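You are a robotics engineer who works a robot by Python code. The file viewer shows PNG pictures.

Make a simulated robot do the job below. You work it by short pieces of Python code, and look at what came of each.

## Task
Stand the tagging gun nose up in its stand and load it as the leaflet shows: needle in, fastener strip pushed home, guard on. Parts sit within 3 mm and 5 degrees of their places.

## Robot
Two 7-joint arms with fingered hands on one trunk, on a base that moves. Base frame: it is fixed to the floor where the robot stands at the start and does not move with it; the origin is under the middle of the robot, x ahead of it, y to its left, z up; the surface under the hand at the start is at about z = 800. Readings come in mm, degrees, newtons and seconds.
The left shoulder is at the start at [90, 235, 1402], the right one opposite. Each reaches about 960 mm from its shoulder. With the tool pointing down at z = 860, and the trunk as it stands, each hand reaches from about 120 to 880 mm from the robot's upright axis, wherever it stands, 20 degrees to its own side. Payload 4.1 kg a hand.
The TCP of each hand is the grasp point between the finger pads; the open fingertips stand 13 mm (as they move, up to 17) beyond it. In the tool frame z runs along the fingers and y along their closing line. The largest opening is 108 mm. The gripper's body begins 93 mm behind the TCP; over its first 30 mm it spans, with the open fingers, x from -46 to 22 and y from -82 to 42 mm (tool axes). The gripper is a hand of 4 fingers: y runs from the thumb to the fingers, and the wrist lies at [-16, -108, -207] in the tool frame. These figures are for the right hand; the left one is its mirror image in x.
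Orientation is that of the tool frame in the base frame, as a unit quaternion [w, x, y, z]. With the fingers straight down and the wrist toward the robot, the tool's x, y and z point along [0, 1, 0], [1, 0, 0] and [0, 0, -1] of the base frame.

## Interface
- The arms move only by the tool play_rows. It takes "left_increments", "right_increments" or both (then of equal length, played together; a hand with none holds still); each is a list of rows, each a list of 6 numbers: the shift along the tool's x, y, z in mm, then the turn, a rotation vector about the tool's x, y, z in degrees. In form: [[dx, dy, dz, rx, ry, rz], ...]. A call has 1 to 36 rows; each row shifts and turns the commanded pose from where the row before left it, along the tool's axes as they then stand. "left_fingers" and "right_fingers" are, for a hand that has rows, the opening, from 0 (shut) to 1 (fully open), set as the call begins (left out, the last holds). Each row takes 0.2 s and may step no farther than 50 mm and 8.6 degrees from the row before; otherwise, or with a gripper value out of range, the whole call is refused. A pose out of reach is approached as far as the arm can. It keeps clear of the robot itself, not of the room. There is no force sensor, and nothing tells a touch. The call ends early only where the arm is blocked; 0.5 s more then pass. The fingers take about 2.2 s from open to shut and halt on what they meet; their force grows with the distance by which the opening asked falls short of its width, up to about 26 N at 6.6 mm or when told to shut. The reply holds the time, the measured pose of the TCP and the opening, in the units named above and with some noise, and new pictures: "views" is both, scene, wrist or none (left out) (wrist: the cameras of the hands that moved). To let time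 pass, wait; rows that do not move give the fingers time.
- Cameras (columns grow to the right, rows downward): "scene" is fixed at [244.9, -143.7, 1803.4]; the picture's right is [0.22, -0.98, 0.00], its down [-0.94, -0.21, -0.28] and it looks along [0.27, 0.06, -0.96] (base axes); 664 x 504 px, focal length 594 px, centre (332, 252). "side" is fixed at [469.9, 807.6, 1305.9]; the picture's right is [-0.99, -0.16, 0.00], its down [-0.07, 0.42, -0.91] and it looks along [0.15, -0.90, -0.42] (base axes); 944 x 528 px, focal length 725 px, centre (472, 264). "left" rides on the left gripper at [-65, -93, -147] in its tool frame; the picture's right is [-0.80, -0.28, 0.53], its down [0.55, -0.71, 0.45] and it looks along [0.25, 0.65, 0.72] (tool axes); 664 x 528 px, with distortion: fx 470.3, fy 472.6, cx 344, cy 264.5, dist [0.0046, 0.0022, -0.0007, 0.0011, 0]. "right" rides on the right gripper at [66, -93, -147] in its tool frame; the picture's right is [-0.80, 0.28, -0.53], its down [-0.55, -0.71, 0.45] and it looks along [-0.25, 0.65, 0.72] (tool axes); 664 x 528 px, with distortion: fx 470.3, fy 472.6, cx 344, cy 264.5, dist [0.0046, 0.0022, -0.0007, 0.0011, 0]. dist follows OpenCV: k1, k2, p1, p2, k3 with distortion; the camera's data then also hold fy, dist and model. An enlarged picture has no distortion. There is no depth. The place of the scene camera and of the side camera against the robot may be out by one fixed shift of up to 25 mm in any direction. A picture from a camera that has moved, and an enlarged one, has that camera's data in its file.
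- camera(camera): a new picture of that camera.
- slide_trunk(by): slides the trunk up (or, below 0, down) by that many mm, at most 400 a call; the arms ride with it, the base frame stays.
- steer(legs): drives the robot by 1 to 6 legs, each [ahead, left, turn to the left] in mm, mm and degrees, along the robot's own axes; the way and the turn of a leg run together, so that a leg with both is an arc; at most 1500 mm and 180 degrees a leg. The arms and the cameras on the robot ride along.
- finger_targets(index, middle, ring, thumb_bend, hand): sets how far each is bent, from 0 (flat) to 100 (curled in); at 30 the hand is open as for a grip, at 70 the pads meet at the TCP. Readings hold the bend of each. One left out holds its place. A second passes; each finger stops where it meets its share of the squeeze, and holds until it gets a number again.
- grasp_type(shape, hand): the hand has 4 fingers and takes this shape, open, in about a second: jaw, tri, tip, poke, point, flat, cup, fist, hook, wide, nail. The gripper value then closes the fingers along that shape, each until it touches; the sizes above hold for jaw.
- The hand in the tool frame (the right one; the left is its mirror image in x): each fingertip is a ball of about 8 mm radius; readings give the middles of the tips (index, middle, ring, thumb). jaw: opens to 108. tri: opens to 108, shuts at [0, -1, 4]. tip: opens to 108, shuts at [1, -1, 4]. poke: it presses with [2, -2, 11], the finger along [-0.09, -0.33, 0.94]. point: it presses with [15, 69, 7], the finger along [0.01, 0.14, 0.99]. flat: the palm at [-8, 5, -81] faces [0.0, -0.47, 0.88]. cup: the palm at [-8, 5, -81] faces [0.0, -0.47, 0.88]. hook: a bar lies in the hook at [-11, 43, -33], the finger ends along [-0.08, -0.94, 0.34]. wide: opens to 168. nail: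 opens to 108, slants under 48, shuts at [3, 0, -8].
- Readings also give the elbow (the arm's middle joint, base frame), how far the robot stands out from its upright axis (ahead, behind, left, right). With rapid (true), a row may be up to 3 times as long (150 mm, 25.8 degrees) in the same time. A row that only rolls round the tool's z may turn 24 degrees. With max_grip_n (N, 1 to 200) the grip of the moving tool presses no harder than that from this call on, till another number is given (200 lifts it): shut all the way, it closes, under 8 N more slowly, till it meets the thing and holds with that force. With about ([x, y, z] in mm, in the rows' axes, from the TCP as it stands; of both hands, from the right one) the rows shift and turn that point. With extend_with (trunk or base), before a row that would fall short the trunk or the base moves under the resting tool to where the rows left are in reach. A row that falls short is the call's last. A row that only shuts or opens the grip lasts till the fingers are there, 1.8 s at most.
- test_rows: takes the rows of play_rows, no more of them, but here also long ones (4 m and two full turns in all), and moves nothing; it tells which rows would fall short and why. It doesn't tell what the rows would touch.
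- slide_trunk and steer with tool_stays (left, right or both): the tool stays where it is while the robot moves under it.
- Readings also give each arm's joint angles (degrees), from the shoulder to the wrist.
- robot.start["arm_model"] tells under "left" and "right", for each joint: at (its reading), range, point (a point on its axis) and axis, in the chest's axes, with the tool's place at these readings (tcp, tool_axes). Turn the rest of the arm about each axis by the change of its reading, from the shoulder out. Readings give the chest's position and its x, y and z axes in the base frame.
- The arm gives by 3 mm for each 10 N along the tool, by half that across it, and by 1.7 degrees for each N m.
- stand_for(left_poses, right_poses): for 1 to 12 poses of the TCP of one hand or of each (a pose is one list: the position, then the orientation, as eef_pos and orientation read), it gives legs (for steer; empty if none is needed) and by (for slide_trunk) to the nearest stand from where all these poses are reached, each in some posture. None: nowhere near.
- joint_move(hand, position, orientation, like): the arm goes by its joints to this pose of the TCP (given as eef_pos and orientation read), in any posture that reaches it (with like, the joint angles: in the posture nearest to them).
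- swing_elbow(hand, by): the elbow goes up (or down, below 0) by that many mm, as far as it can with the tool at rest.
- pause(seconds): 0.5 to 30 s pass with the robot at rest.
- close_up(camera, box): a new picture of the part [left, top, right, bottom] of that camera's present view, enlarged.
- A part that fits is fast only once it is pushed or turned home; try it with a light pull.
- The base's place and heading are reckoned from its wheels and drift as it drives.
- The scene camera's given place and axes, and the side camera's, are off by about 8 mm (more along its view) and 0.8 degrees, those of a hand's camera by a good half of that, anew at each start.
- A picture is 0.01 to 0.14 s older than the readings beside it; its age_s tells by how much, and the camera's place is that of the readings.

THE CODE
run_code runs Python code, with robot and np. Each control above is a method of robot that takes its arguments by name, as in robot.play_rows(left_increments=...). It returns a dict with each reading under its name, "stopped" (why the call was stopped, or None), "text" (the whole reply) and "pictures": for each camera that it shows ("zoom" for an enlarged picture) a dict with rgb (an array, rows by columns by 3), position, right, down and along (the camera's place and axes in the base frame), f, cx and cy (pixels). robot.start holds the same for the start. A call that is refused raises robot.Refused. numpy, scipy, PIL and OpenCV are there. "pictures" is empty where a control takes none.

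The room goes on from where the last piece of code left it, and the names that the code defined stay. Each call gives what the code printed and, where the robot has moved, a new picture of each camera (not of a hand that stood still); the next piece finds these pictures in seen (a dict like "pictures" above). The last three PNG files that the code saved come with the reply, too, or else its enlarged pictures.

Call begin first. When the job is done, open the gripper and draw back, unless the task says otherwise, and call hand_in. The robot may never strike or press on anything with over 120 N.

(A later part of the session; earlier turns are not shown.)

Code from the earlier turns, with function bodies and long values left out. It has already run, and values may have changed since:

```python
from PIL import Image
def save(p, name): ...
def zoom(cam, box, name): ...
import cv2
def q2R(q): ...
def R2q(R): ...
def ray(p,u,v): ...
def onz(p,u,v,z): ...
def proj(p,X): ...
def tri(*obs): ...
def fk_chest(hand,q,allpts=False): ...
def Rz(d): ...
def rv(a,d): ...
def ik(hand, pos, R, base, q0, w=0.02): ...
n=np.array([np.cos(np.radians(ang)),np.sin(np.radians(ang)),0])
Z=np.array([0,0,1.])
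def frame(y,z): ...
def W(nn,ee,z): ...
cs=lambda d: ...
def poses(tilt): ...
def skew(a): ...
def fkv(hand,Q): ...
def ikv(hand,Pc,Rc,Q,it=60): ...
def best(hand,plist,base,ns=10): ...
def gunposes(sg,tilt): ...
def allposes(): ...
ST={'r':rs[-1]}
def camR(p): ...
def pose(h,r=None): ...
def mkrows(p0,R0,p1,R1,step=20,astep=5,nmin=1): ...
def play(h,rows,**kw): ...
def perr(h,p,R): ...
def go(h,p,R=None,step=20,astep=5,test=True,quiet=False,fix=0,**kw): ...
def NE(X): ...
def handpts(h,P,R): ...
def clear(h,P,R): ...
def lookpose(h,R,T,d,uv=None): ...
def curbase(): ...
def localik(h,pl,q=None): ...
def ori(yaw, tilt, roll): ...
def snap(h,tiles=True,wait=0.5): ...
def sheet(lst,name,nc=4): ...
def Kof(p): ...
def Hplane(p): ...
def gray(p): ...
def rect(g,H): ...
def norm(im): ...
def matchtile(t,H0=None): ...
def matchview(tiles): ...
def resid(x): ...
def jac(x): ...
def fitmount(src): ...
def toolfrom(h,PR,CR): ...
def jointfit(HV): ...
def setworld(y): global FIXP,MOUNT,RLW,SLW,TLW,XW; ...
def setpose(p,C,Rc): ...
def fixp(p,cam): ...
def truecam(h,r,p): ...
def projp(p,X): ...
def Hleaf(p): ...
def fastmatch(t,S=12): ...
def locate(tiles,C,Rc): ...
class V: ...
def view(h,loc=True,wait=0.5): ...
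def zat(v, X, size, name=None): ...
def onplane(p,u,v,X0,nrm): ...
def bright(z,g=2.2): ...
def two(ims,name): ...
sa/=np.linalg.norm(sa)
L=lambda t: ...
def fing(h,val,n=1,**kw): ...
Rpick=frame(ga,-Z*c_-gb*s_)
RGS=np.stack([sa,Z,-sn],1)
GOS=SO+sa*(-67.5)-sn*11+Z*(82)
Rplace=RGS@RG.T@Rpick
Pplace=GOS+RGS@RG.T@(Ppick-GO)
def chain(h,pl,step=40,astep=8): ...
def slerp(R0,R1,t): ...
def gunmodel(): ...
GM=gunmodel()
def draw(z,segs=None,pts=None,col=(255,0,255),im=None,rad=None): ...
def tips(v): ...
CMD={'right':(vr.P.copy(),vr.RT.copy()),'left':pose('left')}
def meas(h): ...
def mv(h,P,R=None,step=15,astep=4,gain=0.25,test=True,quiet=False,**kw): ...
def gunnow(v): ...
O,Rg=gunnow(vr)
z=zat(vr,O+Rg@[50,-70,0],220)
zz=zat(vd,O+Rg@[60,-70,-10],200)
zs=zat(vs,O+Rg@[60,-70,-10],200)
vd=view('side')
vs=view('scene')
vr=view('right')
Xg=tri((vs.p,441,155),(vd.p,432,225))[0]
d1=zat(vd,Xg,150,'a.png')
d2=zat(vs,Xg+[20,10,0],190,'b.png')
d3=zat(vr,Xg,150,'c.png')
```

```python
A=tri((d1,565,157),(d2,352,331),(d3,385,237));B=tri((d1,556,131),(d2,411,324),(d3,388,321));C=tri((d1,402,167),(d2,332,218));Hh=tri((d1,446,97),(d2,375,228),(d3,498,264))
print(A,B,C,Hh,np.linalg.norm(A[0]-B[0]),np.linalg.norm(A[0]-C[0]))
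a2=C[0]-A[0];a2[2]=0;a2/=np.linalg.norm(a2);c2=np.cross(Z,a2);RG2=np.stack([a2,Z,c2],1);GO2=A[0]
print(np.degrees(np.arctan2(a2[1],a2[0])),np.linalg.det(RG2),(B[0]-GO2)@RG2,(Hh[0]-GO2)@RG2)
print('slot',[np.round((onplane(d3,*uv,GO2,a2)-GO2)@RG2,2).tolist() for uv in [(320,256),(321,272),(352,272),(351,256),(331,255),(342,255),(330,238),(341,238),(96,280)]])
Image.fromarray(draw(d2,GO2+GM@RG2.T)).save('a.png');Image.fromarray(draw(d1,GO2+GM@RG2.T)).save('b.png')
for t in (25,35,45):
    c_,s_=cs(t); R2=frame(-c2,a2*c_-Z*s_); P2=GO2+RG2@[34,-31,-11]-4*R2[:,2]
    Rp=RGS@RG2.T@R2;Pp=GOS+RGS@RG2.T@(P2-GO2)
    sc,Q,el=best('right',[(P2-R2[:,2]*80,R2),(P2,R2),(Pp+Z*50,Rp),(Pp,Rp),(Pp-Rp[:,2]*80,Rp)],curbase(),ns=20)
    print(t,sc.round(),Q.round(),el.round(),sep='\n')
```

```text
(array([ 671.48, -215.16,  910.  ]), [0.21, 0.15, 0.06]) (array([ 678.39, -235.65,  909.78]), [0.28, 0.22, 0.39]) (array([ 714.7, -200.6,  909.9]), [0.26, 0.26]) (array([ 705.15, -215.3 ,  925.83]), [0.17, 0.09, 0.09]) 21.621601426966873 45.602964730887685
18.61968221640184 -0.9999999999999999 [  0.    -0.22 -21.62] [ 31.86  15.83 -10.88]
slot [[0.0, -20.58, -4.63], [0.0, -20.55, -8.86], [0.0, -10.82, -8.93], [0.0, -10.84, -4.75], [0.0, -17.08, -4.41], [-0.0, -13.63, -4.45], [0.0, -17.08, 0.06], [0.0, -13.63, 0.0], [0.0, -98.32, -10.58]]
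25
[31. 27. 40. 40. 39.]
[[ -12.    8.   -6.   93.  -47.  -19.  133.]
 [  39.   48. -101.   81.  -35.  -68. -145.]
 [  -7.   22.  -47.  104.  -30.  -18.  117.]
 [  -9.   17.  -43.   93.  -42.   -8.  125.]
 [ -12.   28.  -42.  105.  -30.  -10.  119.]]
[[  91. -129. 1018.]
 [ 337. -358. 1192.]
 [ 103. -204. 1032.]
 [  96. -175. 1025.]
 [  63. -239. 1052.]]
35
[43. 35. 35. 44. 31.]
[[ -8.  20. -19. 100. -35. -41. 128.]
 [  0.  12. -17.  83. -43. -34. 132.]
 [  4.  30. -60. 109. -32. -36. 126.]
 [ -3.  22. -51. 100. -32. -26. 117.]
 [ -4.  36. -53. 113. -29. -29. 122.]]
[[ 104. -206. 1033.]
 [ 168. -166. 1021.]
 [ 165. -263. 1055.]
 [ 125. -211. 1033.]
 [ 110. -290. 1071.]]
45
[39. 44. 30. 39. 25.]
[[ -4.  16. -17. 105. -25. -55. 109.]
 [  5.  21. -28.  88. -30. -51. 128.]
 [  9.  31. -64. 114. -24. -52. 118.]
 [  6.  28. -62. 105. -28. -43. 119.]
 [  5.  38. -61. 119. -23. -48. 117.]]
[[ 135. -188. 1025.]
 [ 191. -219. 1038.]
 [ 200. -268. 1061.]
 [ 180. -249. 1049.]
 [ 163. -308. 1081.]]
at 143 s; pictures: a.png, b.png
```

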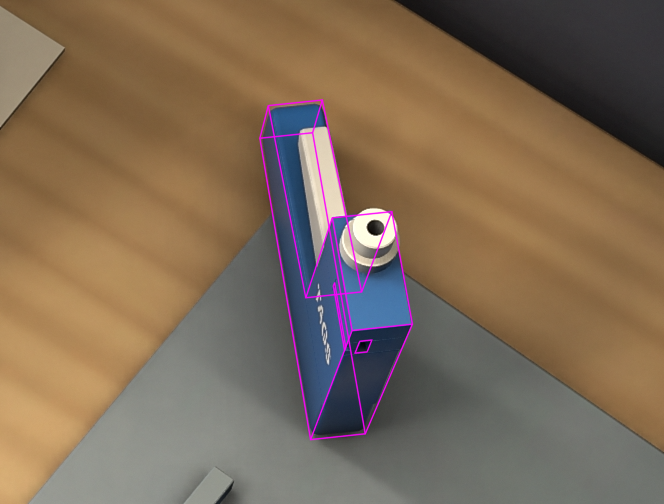

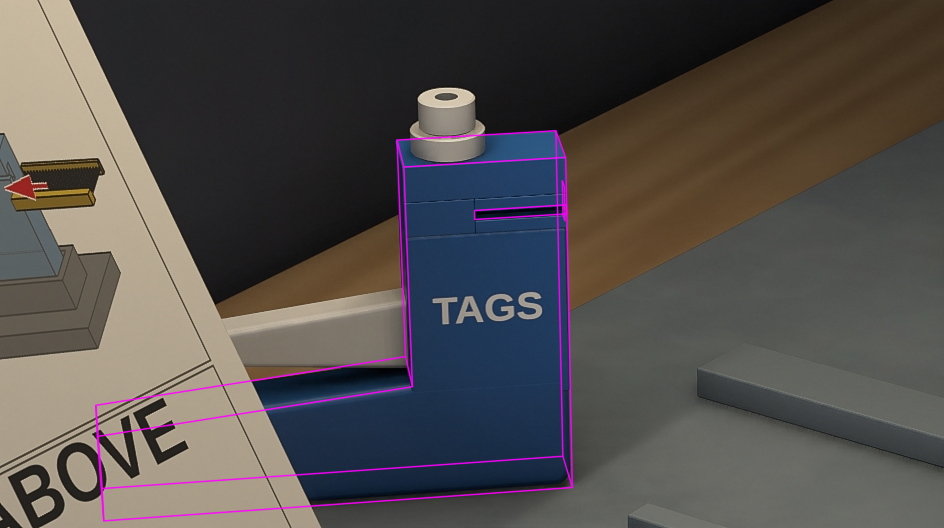

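```python
c_,s_=cs(35); R2=frame(-c2,a2*c_-Z*s_); P2=GO2+RG2@[31,-33,-11]-4*R2[:,2]
r=robot.grasp_type(shape='jaw',hand='right');ST['r']=r
pre=P2-R2[:,2]*130+Z*40
print(pre,NE(pre))
print(robot.test_rows(right_increments=chain('right',[(pre,R2),(P2-R2[:,2]*90,R2),(P2,R2)],30,8))['text'])
```

```text
[ 600.35 -250.73  993.86] [650.27  20.81 993.86]
every row is in reach
right fingertips at the last pose, as now bent (base frame): [[729.0, -270.0, 885.0], [718.0, -274.0, 869.0], [705.0, -273.0, 856.0], [679.0, -158.0, 873.0]]
at 144 s; pictures: scene, right, side
```

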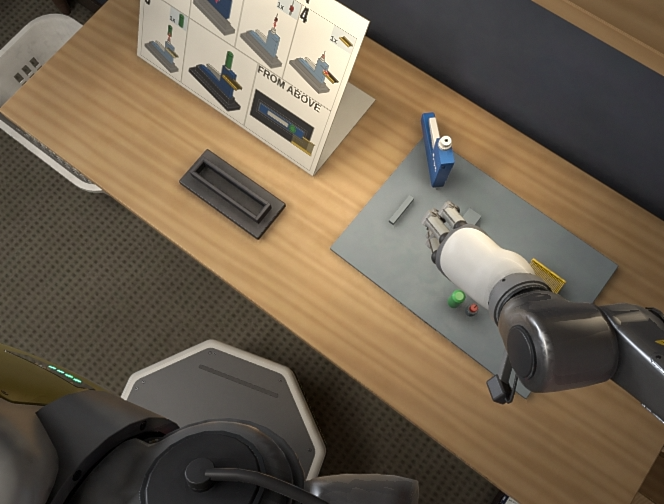

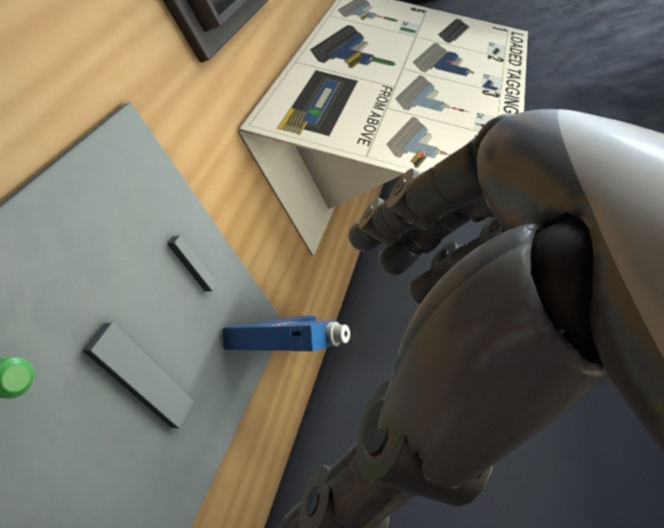

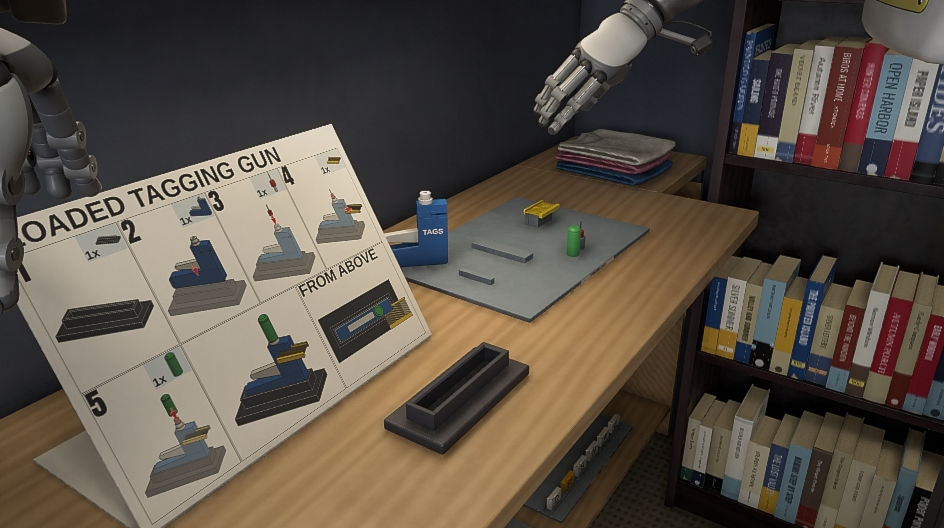

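```python
def pathclear(h,P1,R1,N=12):
    P0,R0=CMD[h]; out=[]
    for t in np.linspace(0,1,N):
        out.append(clear(h,P0+t*(P1-P0),slerp(R0,R1,t)))
    return np.min(out,0)
pc=pathclear('right',pre,R2);print(pc)
assert pc.min()>90
mv('right',pre,R2,step=15,astep=4.5)
fing('right',0.6)
mv('right',P2-R2[:,2]*90,R2)
vr=view('right'); z=zat(vr,GO2+RG2@[31,-33,-11],160); Image.fromarray(draw(z,GO2+GM@RG2.T,tips(vr),rad=8)).save('a.png')
print(vr.P-CMD['right'][0],ST['r']['right_elbow'])
```

```text
[173.58 134.75]
right at [ 600.1 -249.6  994.2] err [-0.25  1.13  0.34] [ 0.21  0.04 -0.35] q [8, 63, -60, 118, -31, -67, 173] w 104.4
open 0.6 64.4 [46.0, 46.0, 46.0, 47.0] [[9.0, 40.1, 4.1], [-10.4, 39.6, 4.6], [-28.1, 40.8, -0.2], [-4.1, -39.2, 2.3]]
right at [ 633.1 -242.1  931.8] err [ 1.7  -1.83  0.88] [ 0.02 -0.05 -0.18] q [0, 45, -44, 104, -36, -54, 161] w 64.4
[ 0.59 -0.36 -0.15] [135.4, -348.2, 1106.3]
at 155 s; pictures: scene, right, side, a.png
```

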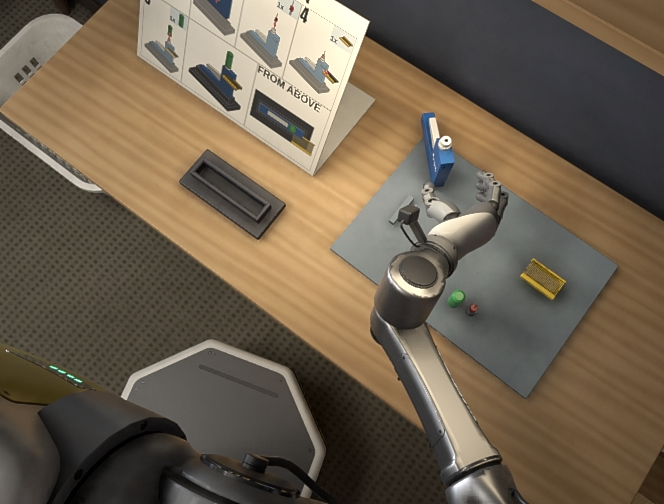

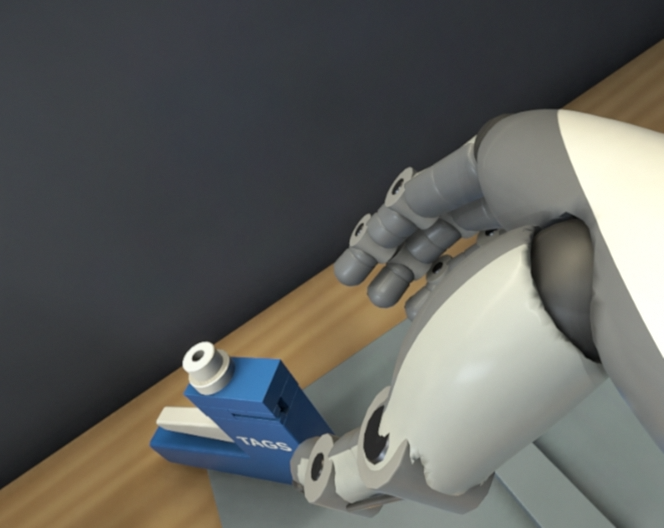

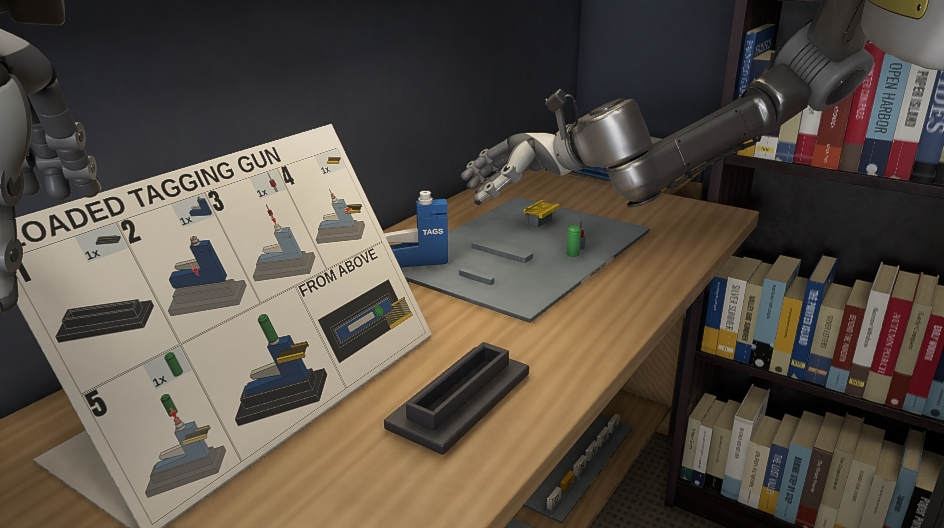

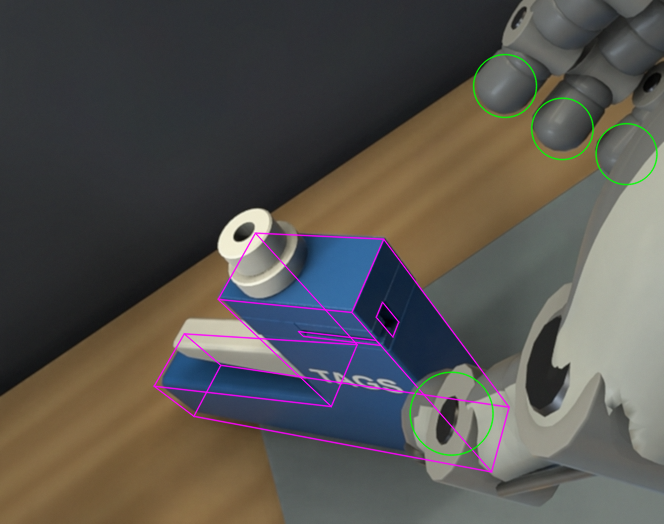

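```python
vd=view('side');vs=view('scene')
print(tri((vd.p,640,204),(vs.p,385,322)))
def armpts(h):
    r=ST['r'];T,RT,pts=fk_chest(h,np.array(r[h+'_joint angles']),True);Rc=np.array(r['chest axes']).T
    return np.array(pts)@Rc.T+r['chest position']
print(armpts('right'))
r=robot.swing_elbow(hand='right',by=-50);ST['r']=r;print(r['right_joint angles'],r['right_elbow'],perr('right',*CMD['right']))
print(armpts('right'))
```

```text
(array([ 393.79, -174.75,  941.84]), [4.32, 4.32])
[[ 156.41  -14.08 1393.12]
 [ 146.29  -86.9  1393.31]
 [ 135.4  -167.72 1312.35]
 [ 134.64 -344.02 1108.06]
 [ 220.36 -305.64 1050.19]
 [ 424.8  -192.92 1038.9 ]
 [ 469.47 -212.97 1013.85]]
[-6.9, 31.1, -27.9, 103.2, -36.1, -46.6, 141.8] [101.1, -269.3, 1057.4] (array([ 1.37, -0.87,  0.76]), array([ 0.16,  0.04, -0.2 ]))
[[ 155.61  -12.98 1393.64]
 [ 142.85  -85.38 1393.99]
 [ 121.43 -142.28 1296.47]
 [ 100.06 -267.16 1058.2 ]
 [ 198.69 -243.41 1014.88]
 [ 425.32 -191.87 1039.58]
 [ 470.04 -211.95 1014.65]]
at 156 s; pictures: scene, side
```

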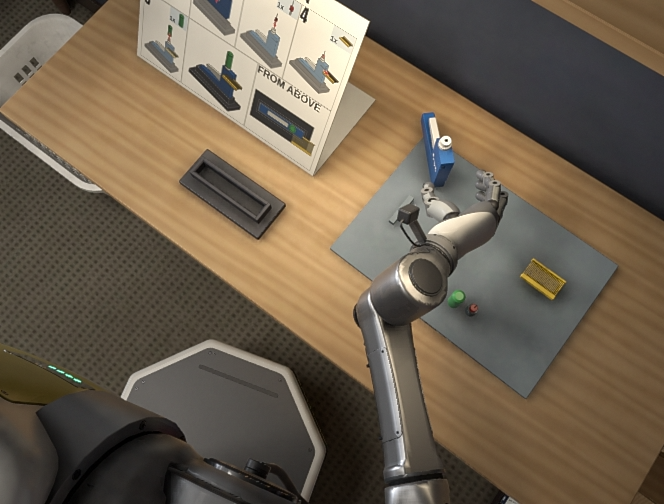

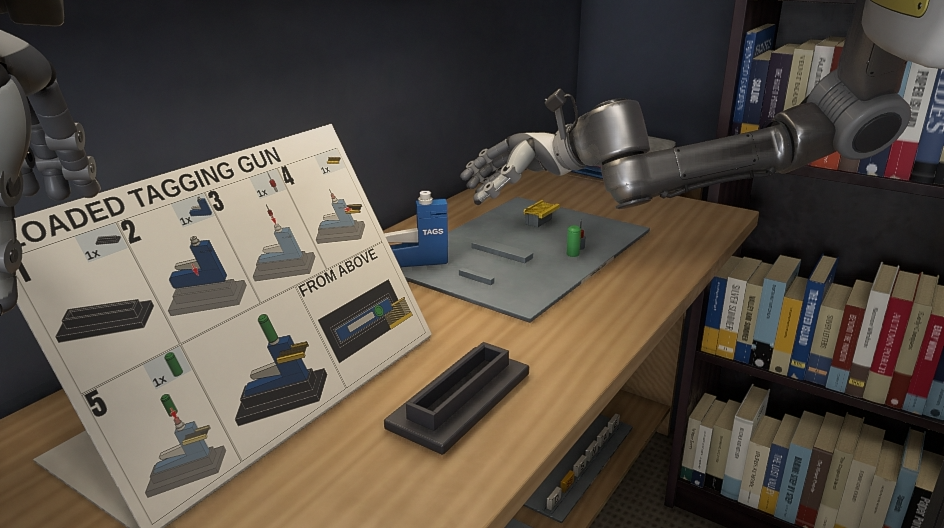

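```python
mv('right',P2-R2[:,2]*40,R2,step=10)
mv('right',P2,R2,step=8)
fing('right',0.33)
def show(vr,O,Rg,X,s1=130,s2=130,s3=150,segs=None):
    segs=O+GM@Rg.T if segs is None else segs
    z=zat(vr,X,s1); vd=view('side'); zz=zat(vd,X,s2); vs=view('scene'); zs=zat(vs,X,s3)
    for q,nm in((z,'a.png'),(zz,'b.png'),(zs,'c.png')): Image.fromarray(draw(q,segs,tips(vr)[[0,1,2,3]],rad=8)).save(nm)
    return z,zz,zs
vr=view('right',loc=False);_=show(vr,GO2,RG2,P2)
print(vr.P-P2,(tips(vr)-GO2)@RG2)
```

```text
right at [ 670.9 -227.5  901.1] err [ 0.68 -0.31 -1.14] [0.04 0.06 0.23] q [-2, 26, -28, 93, -39, -43, 143] w 64.5
right at [ 701.2 -217.1  879.6] err [-0.07 -0.37  0.31] [0.04 0.06 0.23] q [2, 22, -28, 85, -42, -40, 145] w 64.5
open 0.33 36.0 [57.0, 57.0, 57.0, 56.0] [[7.6, 25.3, 4.0], [-9.8, 25.2, 4.5], [-27.8, 25.7, -0.6], [-1.9, -25.6, 2.7]]
[ 0.16  0.45 -0.32] [[ 35.79 -27.09 -35.89]
 [ 26.21 -41.63 -35.84]
 [ 11.7  -53.44 -36.41]
 [ 29.01 -34.13  14.98]]
at 162 s; pictures: scene, right, side, a.png, b.png, c.png
```

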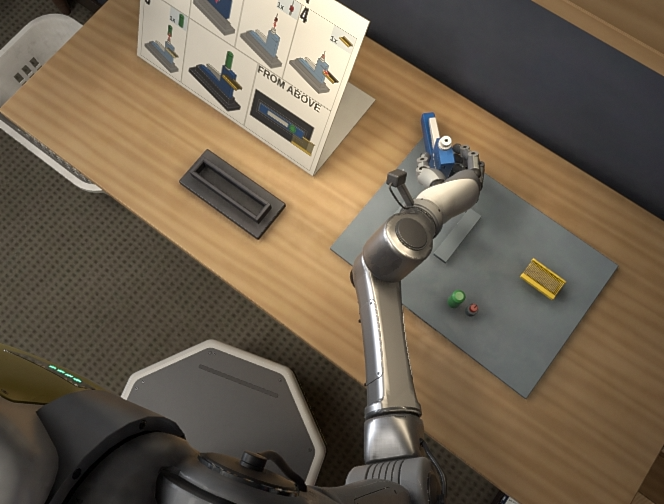

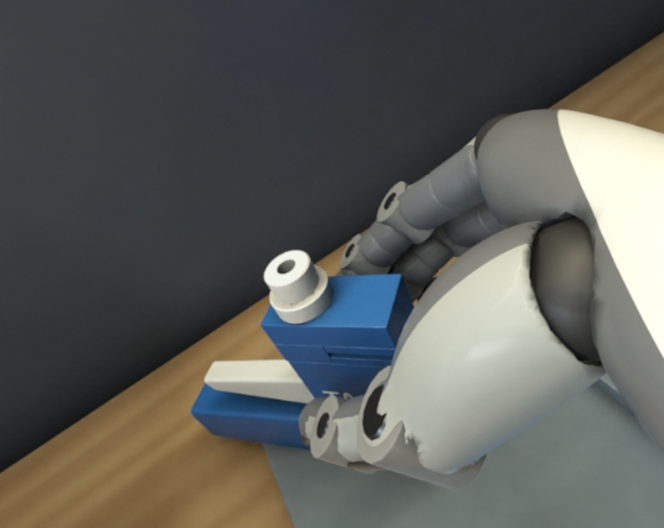

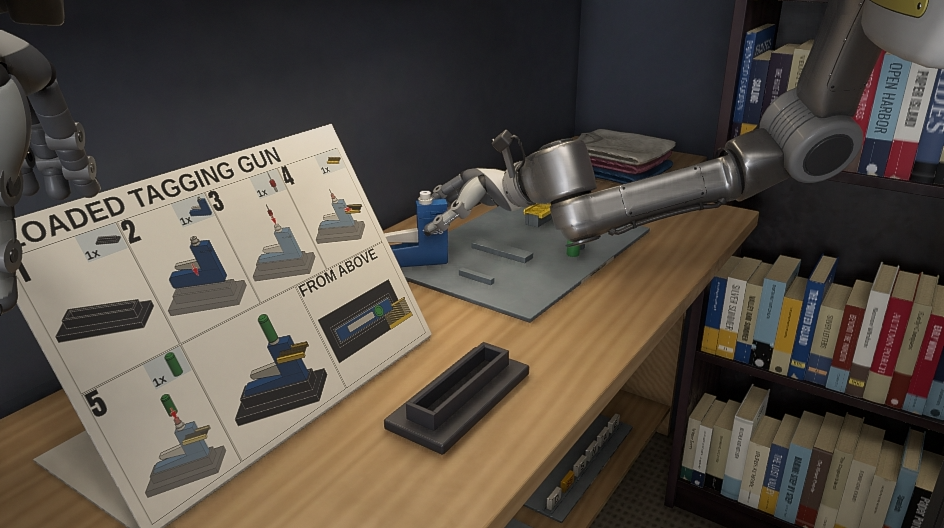

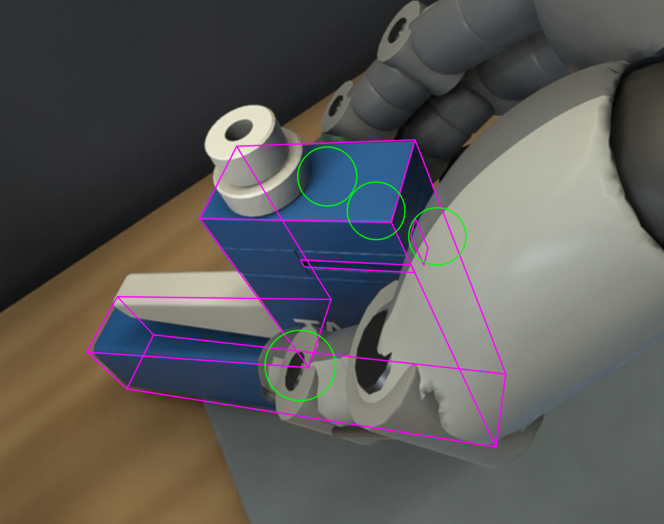

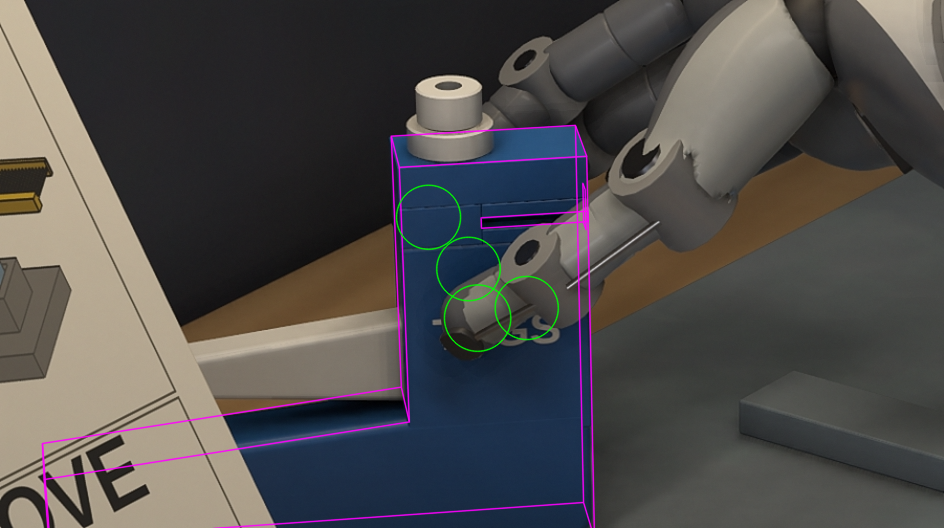

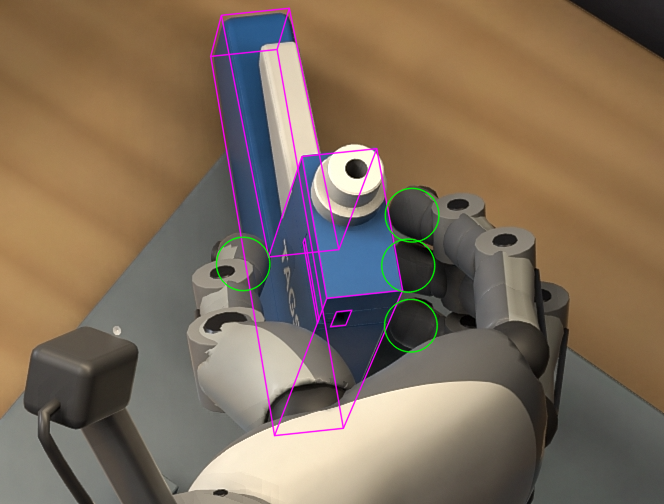

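```python
fing('right',0.235)
fing('right',0.0)
ST['r']=robot.pause(seconds=0.5)
GinT=(vr.RT.T@(GO2-vr.P), vr.RT.T@RG2)
def wz(box=[180,230,430,450]): return robot.close_up(camera='right',box=box)['pictures']['zoom']
def track(a,b,pts,w=22,S=25):
    ga_,gb_=gray(a),gray(b);out=[]
    for x,y in pts:
        x,y=int(x),int(y)
        cc=cv2.matchTemplate(gb_[max(0,y-w-S):y+w+S+1,max(0,x-w-S):x+w+S+1],ga_[y-w:y+w+1,x-w:x+w+1],cv2.TM_CCOEFF_NORMED)
        _,mx,_,(i,j)=cv2.minMaxLoc(cc); d=np.array([i+max(0,x-w-S)-(x-w),j+max(0,y-w-S)-(y-w)],float)
        if 0<i<cc.shape[1]-1 and 0<j<cc.shape[0]-1:
            d+=[(cc[j,i-1]-cc[j,i+1])/(2*(cc[j,i-1]+cc[j,i+1]-2*mx)),(cc[j-1,i]-cc[j+1,i])/(2*(cc[j-1,i]+cc[j+1,i]-2*mx))]
        out.append((round(d[0],1),round(d[1],1),round(mx,2)))
    return [tuple(float(x) for x in o) for o in out]
w0=wz(); tp=projp(setpose(w0,vr.C,vr.R),GO2+np.array([[32,16,-11],[0,0,0],[108,-51,-8]])@RG2.T);print(tp)
mv('right',CMD['right'][0]+Z*4,step=2)
for i in range(4):
    w1=wz(); r=ST['r']; print(r['t'],r['right_grip_width'],r['right_fingertips'],track(w0,w1,tp))
    ST['r']=robot.pause(seconds=1.5)
two([w0['rgb'],w1['rgb']],'a.png')
```

```text
open 0.235 25.3 [60.0, 61.0, 61.0, 60.0] [[7.8, 20.6, 5.0], [-10.7, 19.5, 2.7], [-27.8, 21.2, 0.4], [-1.3, -20.0, 3.5]]
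open 0.0 17.9 [65.0, 65.0, 65.0, 63.0] [[8.6, 14.8, 3.9], [-10.2, 14.7, 3.7], [-27.9, 14.3, 1.3], [-0.8, -18.4, 3.1]]
[[286.24  87.51]
 [526.   231.72]
 [102.17 349.4 ]]
right at [ 702.2 -217.9  883.1] err [ 0.95 -1.08 -0.27] [-0.02  0.09  0.  ] q [2, 23, -28, 86, -41, -41, 145] w 14.6
165.4 14.6 [[10.2, 15.8, 3.3], [-9.1, 15.0, 3.9], [-28.9, 14.6, -0.2], [0.1, -16.6, 2.9]] [(-3.9, 2.1, 1.0), (-2.3, -0.7, 0.99), (0.9, 3.7, 1.0)]
166.9 14.2 [[10.2, 15.8, 3.3], [-9.1, 15.0, 3.9], [-26.9, 13.7, -0.4], [0.1, -16.6, 2.9]] [(-8.1, 4.2, 0.99), (-6.8, 1.4, 0.99), (3.8, 3.8, 1.0)]
168.4 14.2 [[9.2, 15.8, 4.0], [-9.7, 14.7, 4.5], [-26.9, 13.7, -0.4], [0.1, -16.6, 2.9]] [(-7.3, 3.8, 1.0), (-5.3, 0.2, 1.0), (1.8, 4.5, 0.99)]
169.9 14.2 [[9.2, 15.8, 4.0], [-9.7, 14.7, 4.5], [-26.9, 13.7, -0.4], [0.1, -16.6, 2.9]] [(-9.3, 4.1, 0.99), (-8.1, -0.2, 1.0), (4.6, 6.0, 0.99)]
at 171 s; pictures: scene, right, side, a.png
```

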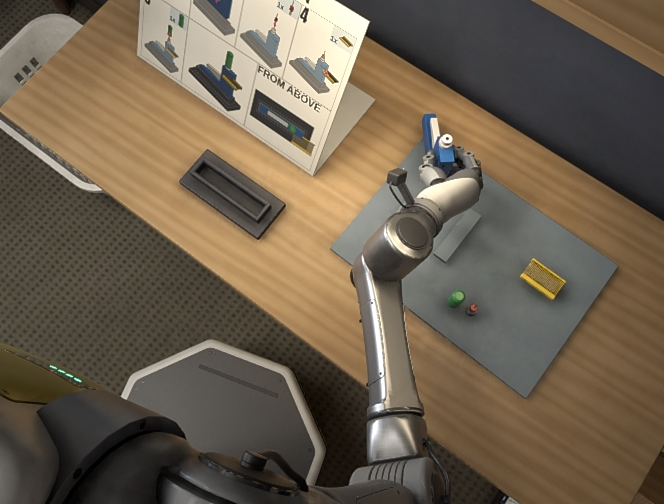

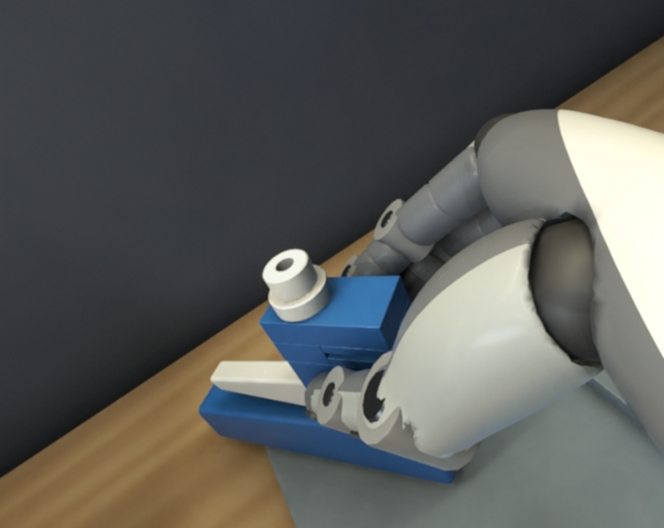

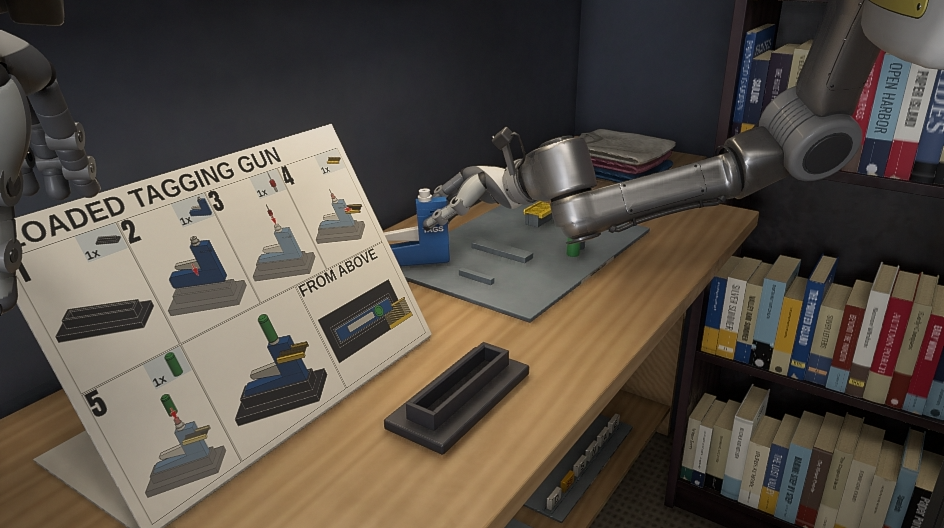

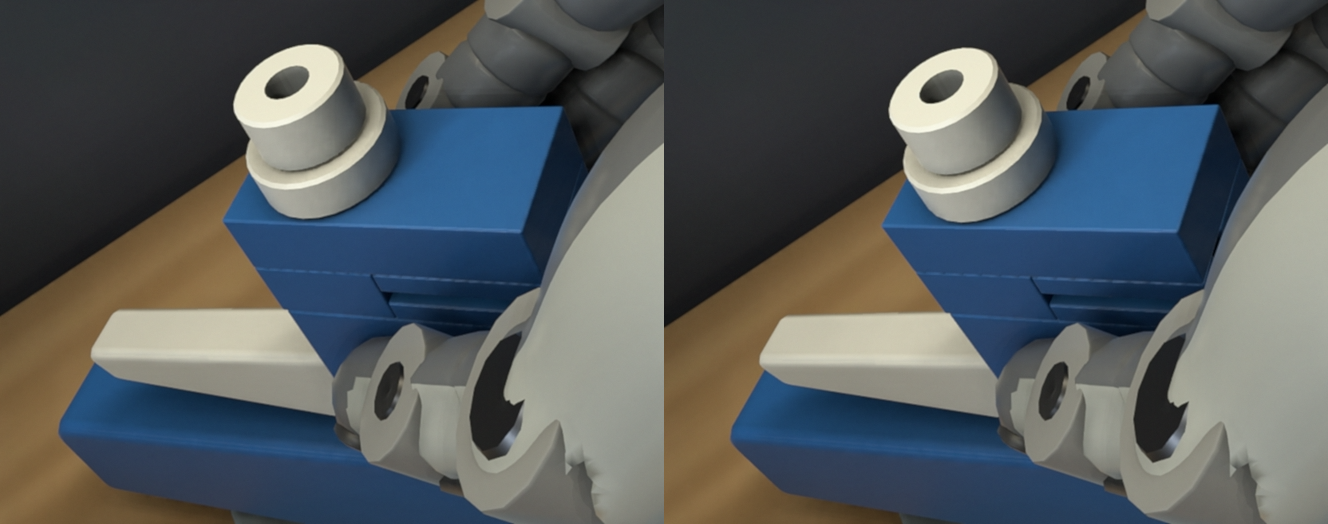

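```python
for i in range(3):
    w1=wz(); r=ST['r']; print(r['t'],r['right_grip_width'],r['right_bend'],track(w0,w1,tp,S=40))
    ST['r']=robot.pause(seconds=1.0)
fing('right',0.0,max_grip_n=14)
for i in range(5):
    w1=wz(); r=ST['r']; print(r['t'],r['right_grip_width'],r['right_bend'],track(w0,w1,tp,S=40))
    ST['r']=robot.pause(seconds=1.0)
two([w0['rgb'],w1['rgb']],'a.png')
```

```text
171.4 14.3 [65.0, 65.0, 67.0, 63.0] [(-3.7, 0.0, 0.98), (-10.7, 1.2, 0.99), (15.8, 1.3, 0.99)]
172.4 14.1 [65.0, 65.0, 67.0, 64.0] [(-4.5, 0.8, 0.98), (-12.1, 2.8, 0.99), (17.1, -0.5, 0.99)]
173.4 13.7 [65.0, 65.0, 67.0, 64.0] [(-5.4, 1.8, 0.98), (-12.0, 3.2, 0.99), (16.0, 0.1, 0.99)]
open 0.0 13.7 [65.0, 65.0, 66.0, 64.0] [[10.4, 13.4, 4.4], [-10.3, 15.3, 4.7], [-27.5, 14.0, -0.3], [-0.9, -17.2, 3.1]]
175.1 13.7 [65.0, 65.0, 66.0, 64.0] [(-11.6, 13.4, 0.99), (-10.0, 12.3, 0.99), (4.8, 3.0, 1.0)]
176.1 14.8 [65.0, 65.0, 66.0, 64.0] [(-13.0, 16.4, 0.98), (-11.5, 16.0, 0.99), (6.6, 2.8, 0.99)]
177.1 14.8 [65.0, 65.0, 66.0, 64.0] [(-13.1, 16.4, 0.98), (-11.5, 16.3, 0.99), (6.7, 2.7, 0.99)]
178.1 14.8 [65.0, 65.0, 66.0, 64.0] [(-13.1, 16.4, 0.98), (-11.5, 16.3, 0.99), (6.7, 2.7, 0.99)]
179.1 14.6 [65.0, 65.0, 66.0, 64.0] [(-13.6, 15.9, 0.98), (-12.2, 14.8, 0.99), (7.6, 3.5, 0.99)]
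at 180 s; pictures: scene, side, a.png
```

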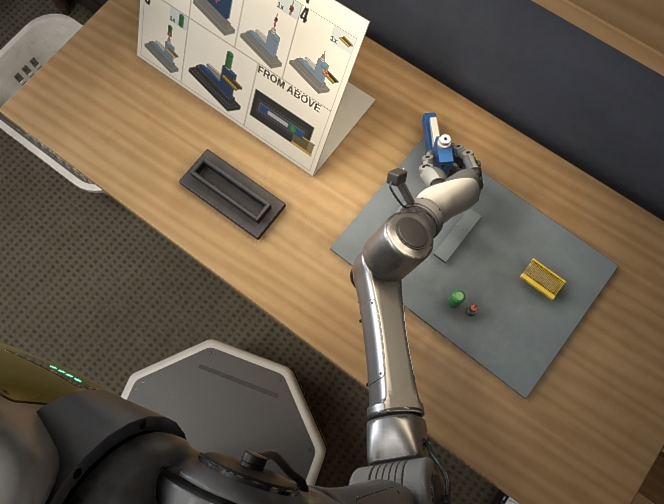

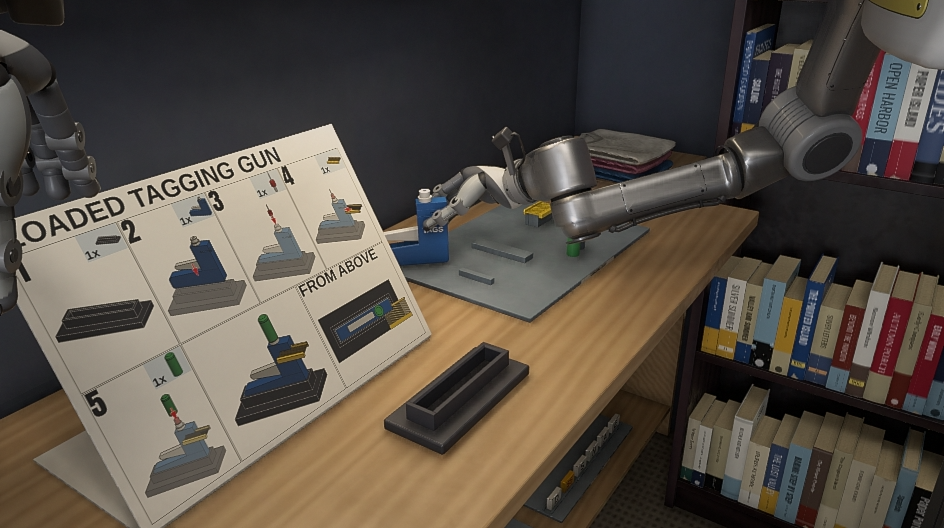

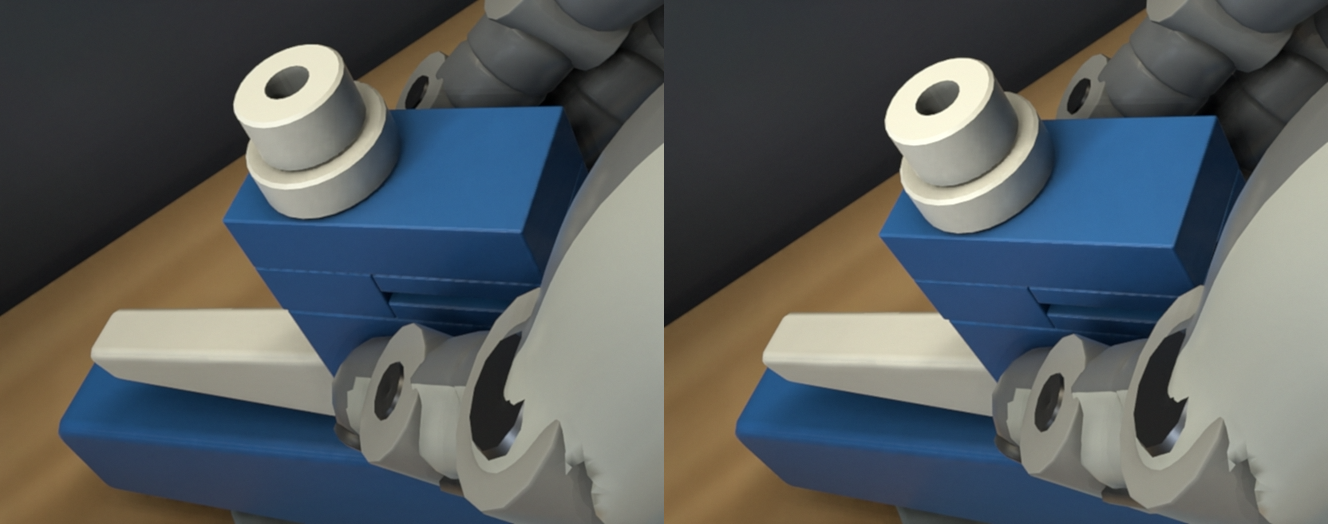

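```python
w0=wz(); tp2=tp+np.array([[-13,16],[-12,15],[7,3]])
def chk(lim=25):
    w1=wz(); r=ST['r']; t=track(w0,w1,tp2,S=40); print('  chk',r['t'],r['right_grip_width'],t)
    if r['right_grip_width']<10 or max(np.hypot(x[0],x[1]) for x in t)>lim: raise RuntimeError('gun moves in grip')
mv('right',CMD['right'][0]+Z*18,step=4);chk()
ST['r']=robot.pause(seconds=1.5);chk()
Rp=RGS@RG2.T@R2;Pp=GOS+RGS@RG2.T@(P2-GO2);print(NE(Pp),NE(CMD['right'][0]))
zc=CMD['right'][0][2]+8
mv('right',W(660,90,zc),slerp(R2,Rp,0.4),step=8,astep=2.2);chk()
mv('right',W(580,100,zc),slerp(R2,Rp,0.8),step=8,astep=2.2);chk()
mv('right',W(500,140,zc+8),Rp,step=8,astep=2.2);chk()
print(ST['r']['right_elbow'])
```

```text
right at [ 701.3 -216.6  901.4] err [-0.19  0.49  0.1 ] [-0.02  0.07  0.  ] q [2, 24, -28, 90, -38, -44, 142] w 14.8
  chk 181.6 14.8 [(0.6, -1.3, 0.99), (1.1, -1.9, 1.0), (-0.9, 1.8, 0.99)]
  chk 183.1 15.8 [(5.0, 0.3, 0.99), (5.2, 4.0, 1.0), (-2.0, -4.6, 0.99)]
[484.4  318.29 885.35] [728.26  93.45 901.33]
right at [ 637.6 -192.3  908.9] err [-0.3  -0.5  -0.43] [-0.16 -0.29  0.16] q [-6, 36, -32, 99, -34, -28, 138] w 15.8
  chk 185.4 15.8 [(5.9, 0.2, 0.99), (5.2, 3.9, 0.99), (-1.3, -5.3, 0.99)]
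right at [ 568.4 -149.4  908.6] err [-0.85  0.13 -0.73] [ 0.4  -0.01 -0.15] q [-10, 45, -36, 103, -32, -12, 135] w 16.2
  chk 188.1 16.2 [(3.0, 0.8, 0.99), (5.4, 0.3, 0.98), (-3.8, -1.5, 0.94)]
right at [512.1 -80.7 917.1] err [-0.94 -0.75 -0.23] [-0.08  0.05 -0.36] q [-13, 47, -42, 110, -36, -12, 133] w 16.1
  chk 191.2 16.1 [(2.0, 1.3, 0.99), (4.2, -0.6, 0.95), (-0.9, -5.7, 0.93)]
[51.7, -341.3, 1118.3]
at 191 s; pictures: scene, right, side, 422_zoom.png, 425_zoom.png, 428_zoom.png
```

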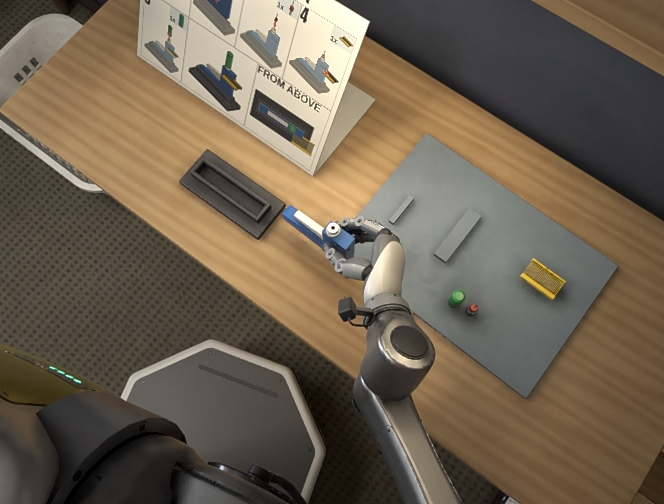

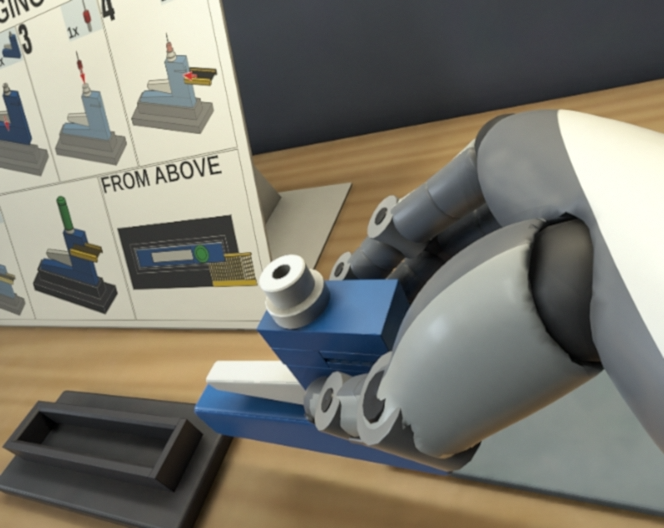

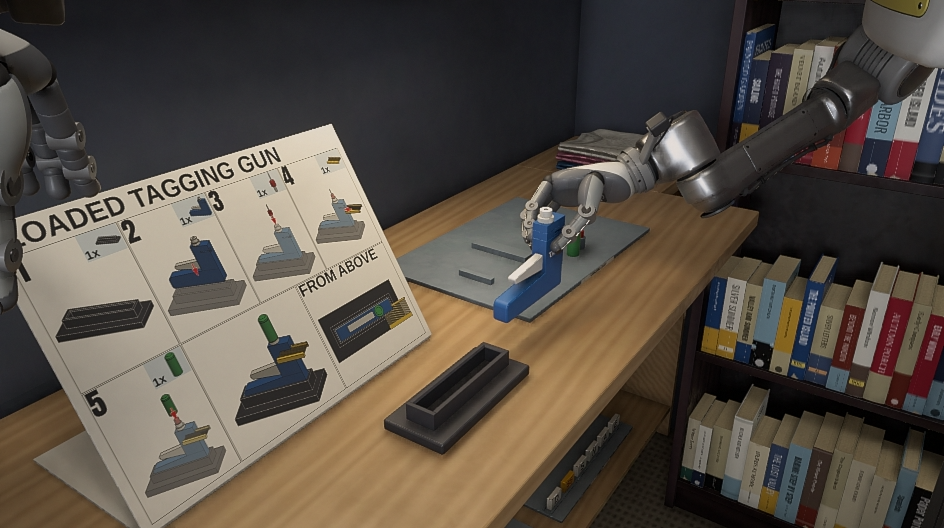

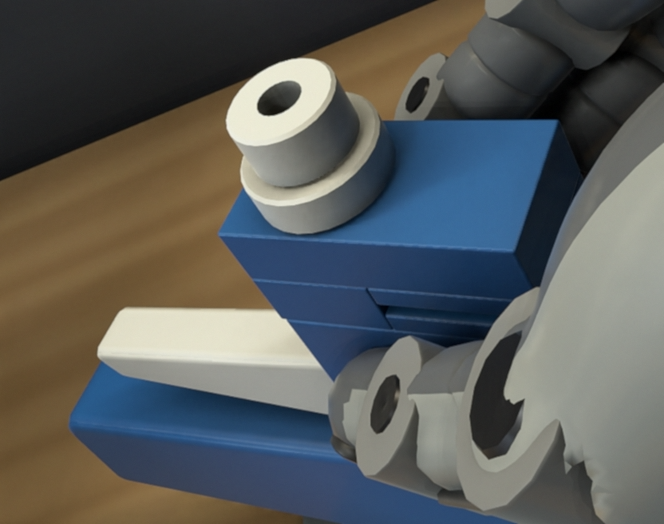

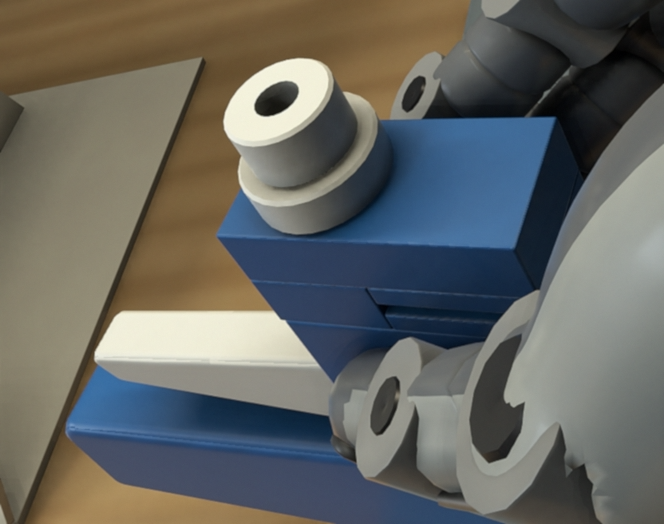

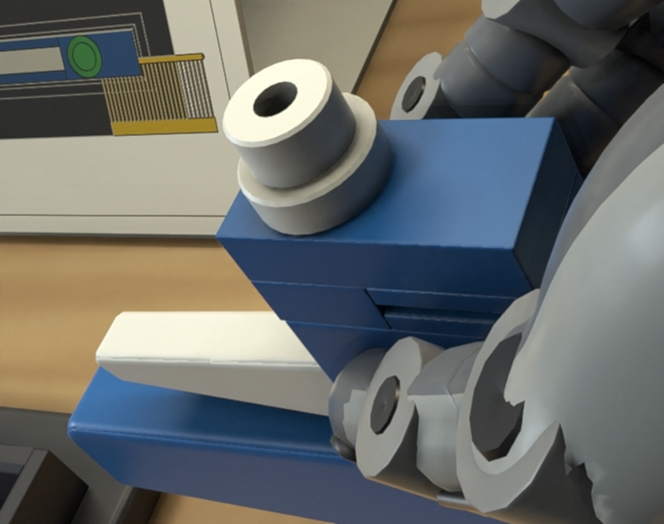

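```python
mv('right',Pp+Z*37-sa*120,Rp,step=10);chk()
mv('right',Pp+Z*37,Rp,step=10);chk()
vr=view('right');vd=view('side');vs=view('scene');O,Rg=gunnow(vr)
X=O+Rg@[65,-55,-11]
e1=zat(vr,X,190);e2=zat(vd,X,170);e3=zat(vs,X,170)
for q,nm in((e1,'a.png'),(e2,'b.png'),(e3,'c.png')): save(q,nm)
```

```text
right at [524.6 -21.1 922.5] err [ 1.19 -0.48  0.15] [-0.29  0.09  0.01] q [-8, 43, -50, 112, -36, -22, 132] w 15.5
  chk 193.1 15.5 [(0.5, 2.4, 0.98), (2.3, -0.1, 0.95), (-0.9, -3.1, 0.95)]
right at [574.3  89.2 921.1] err [ 1.52  0.44 -1.25] [-0.29  0.09  0.01] q [3, 31, -60, 108, -34, -35, 128] w 15.4
  chk 196.1 15.4 [(0.5, 2.2, 0.97), (2.4, -0.6, 0.91), (-1.6, -0.7, 0.97)]
right leaflet pts 93 (array([ 0.14, -0.04,  0.07, -0.32, -0.69, -0.28]), 0.07)
at 197 s; pictures: scene, right, side, a.png, b.png, c.png
```

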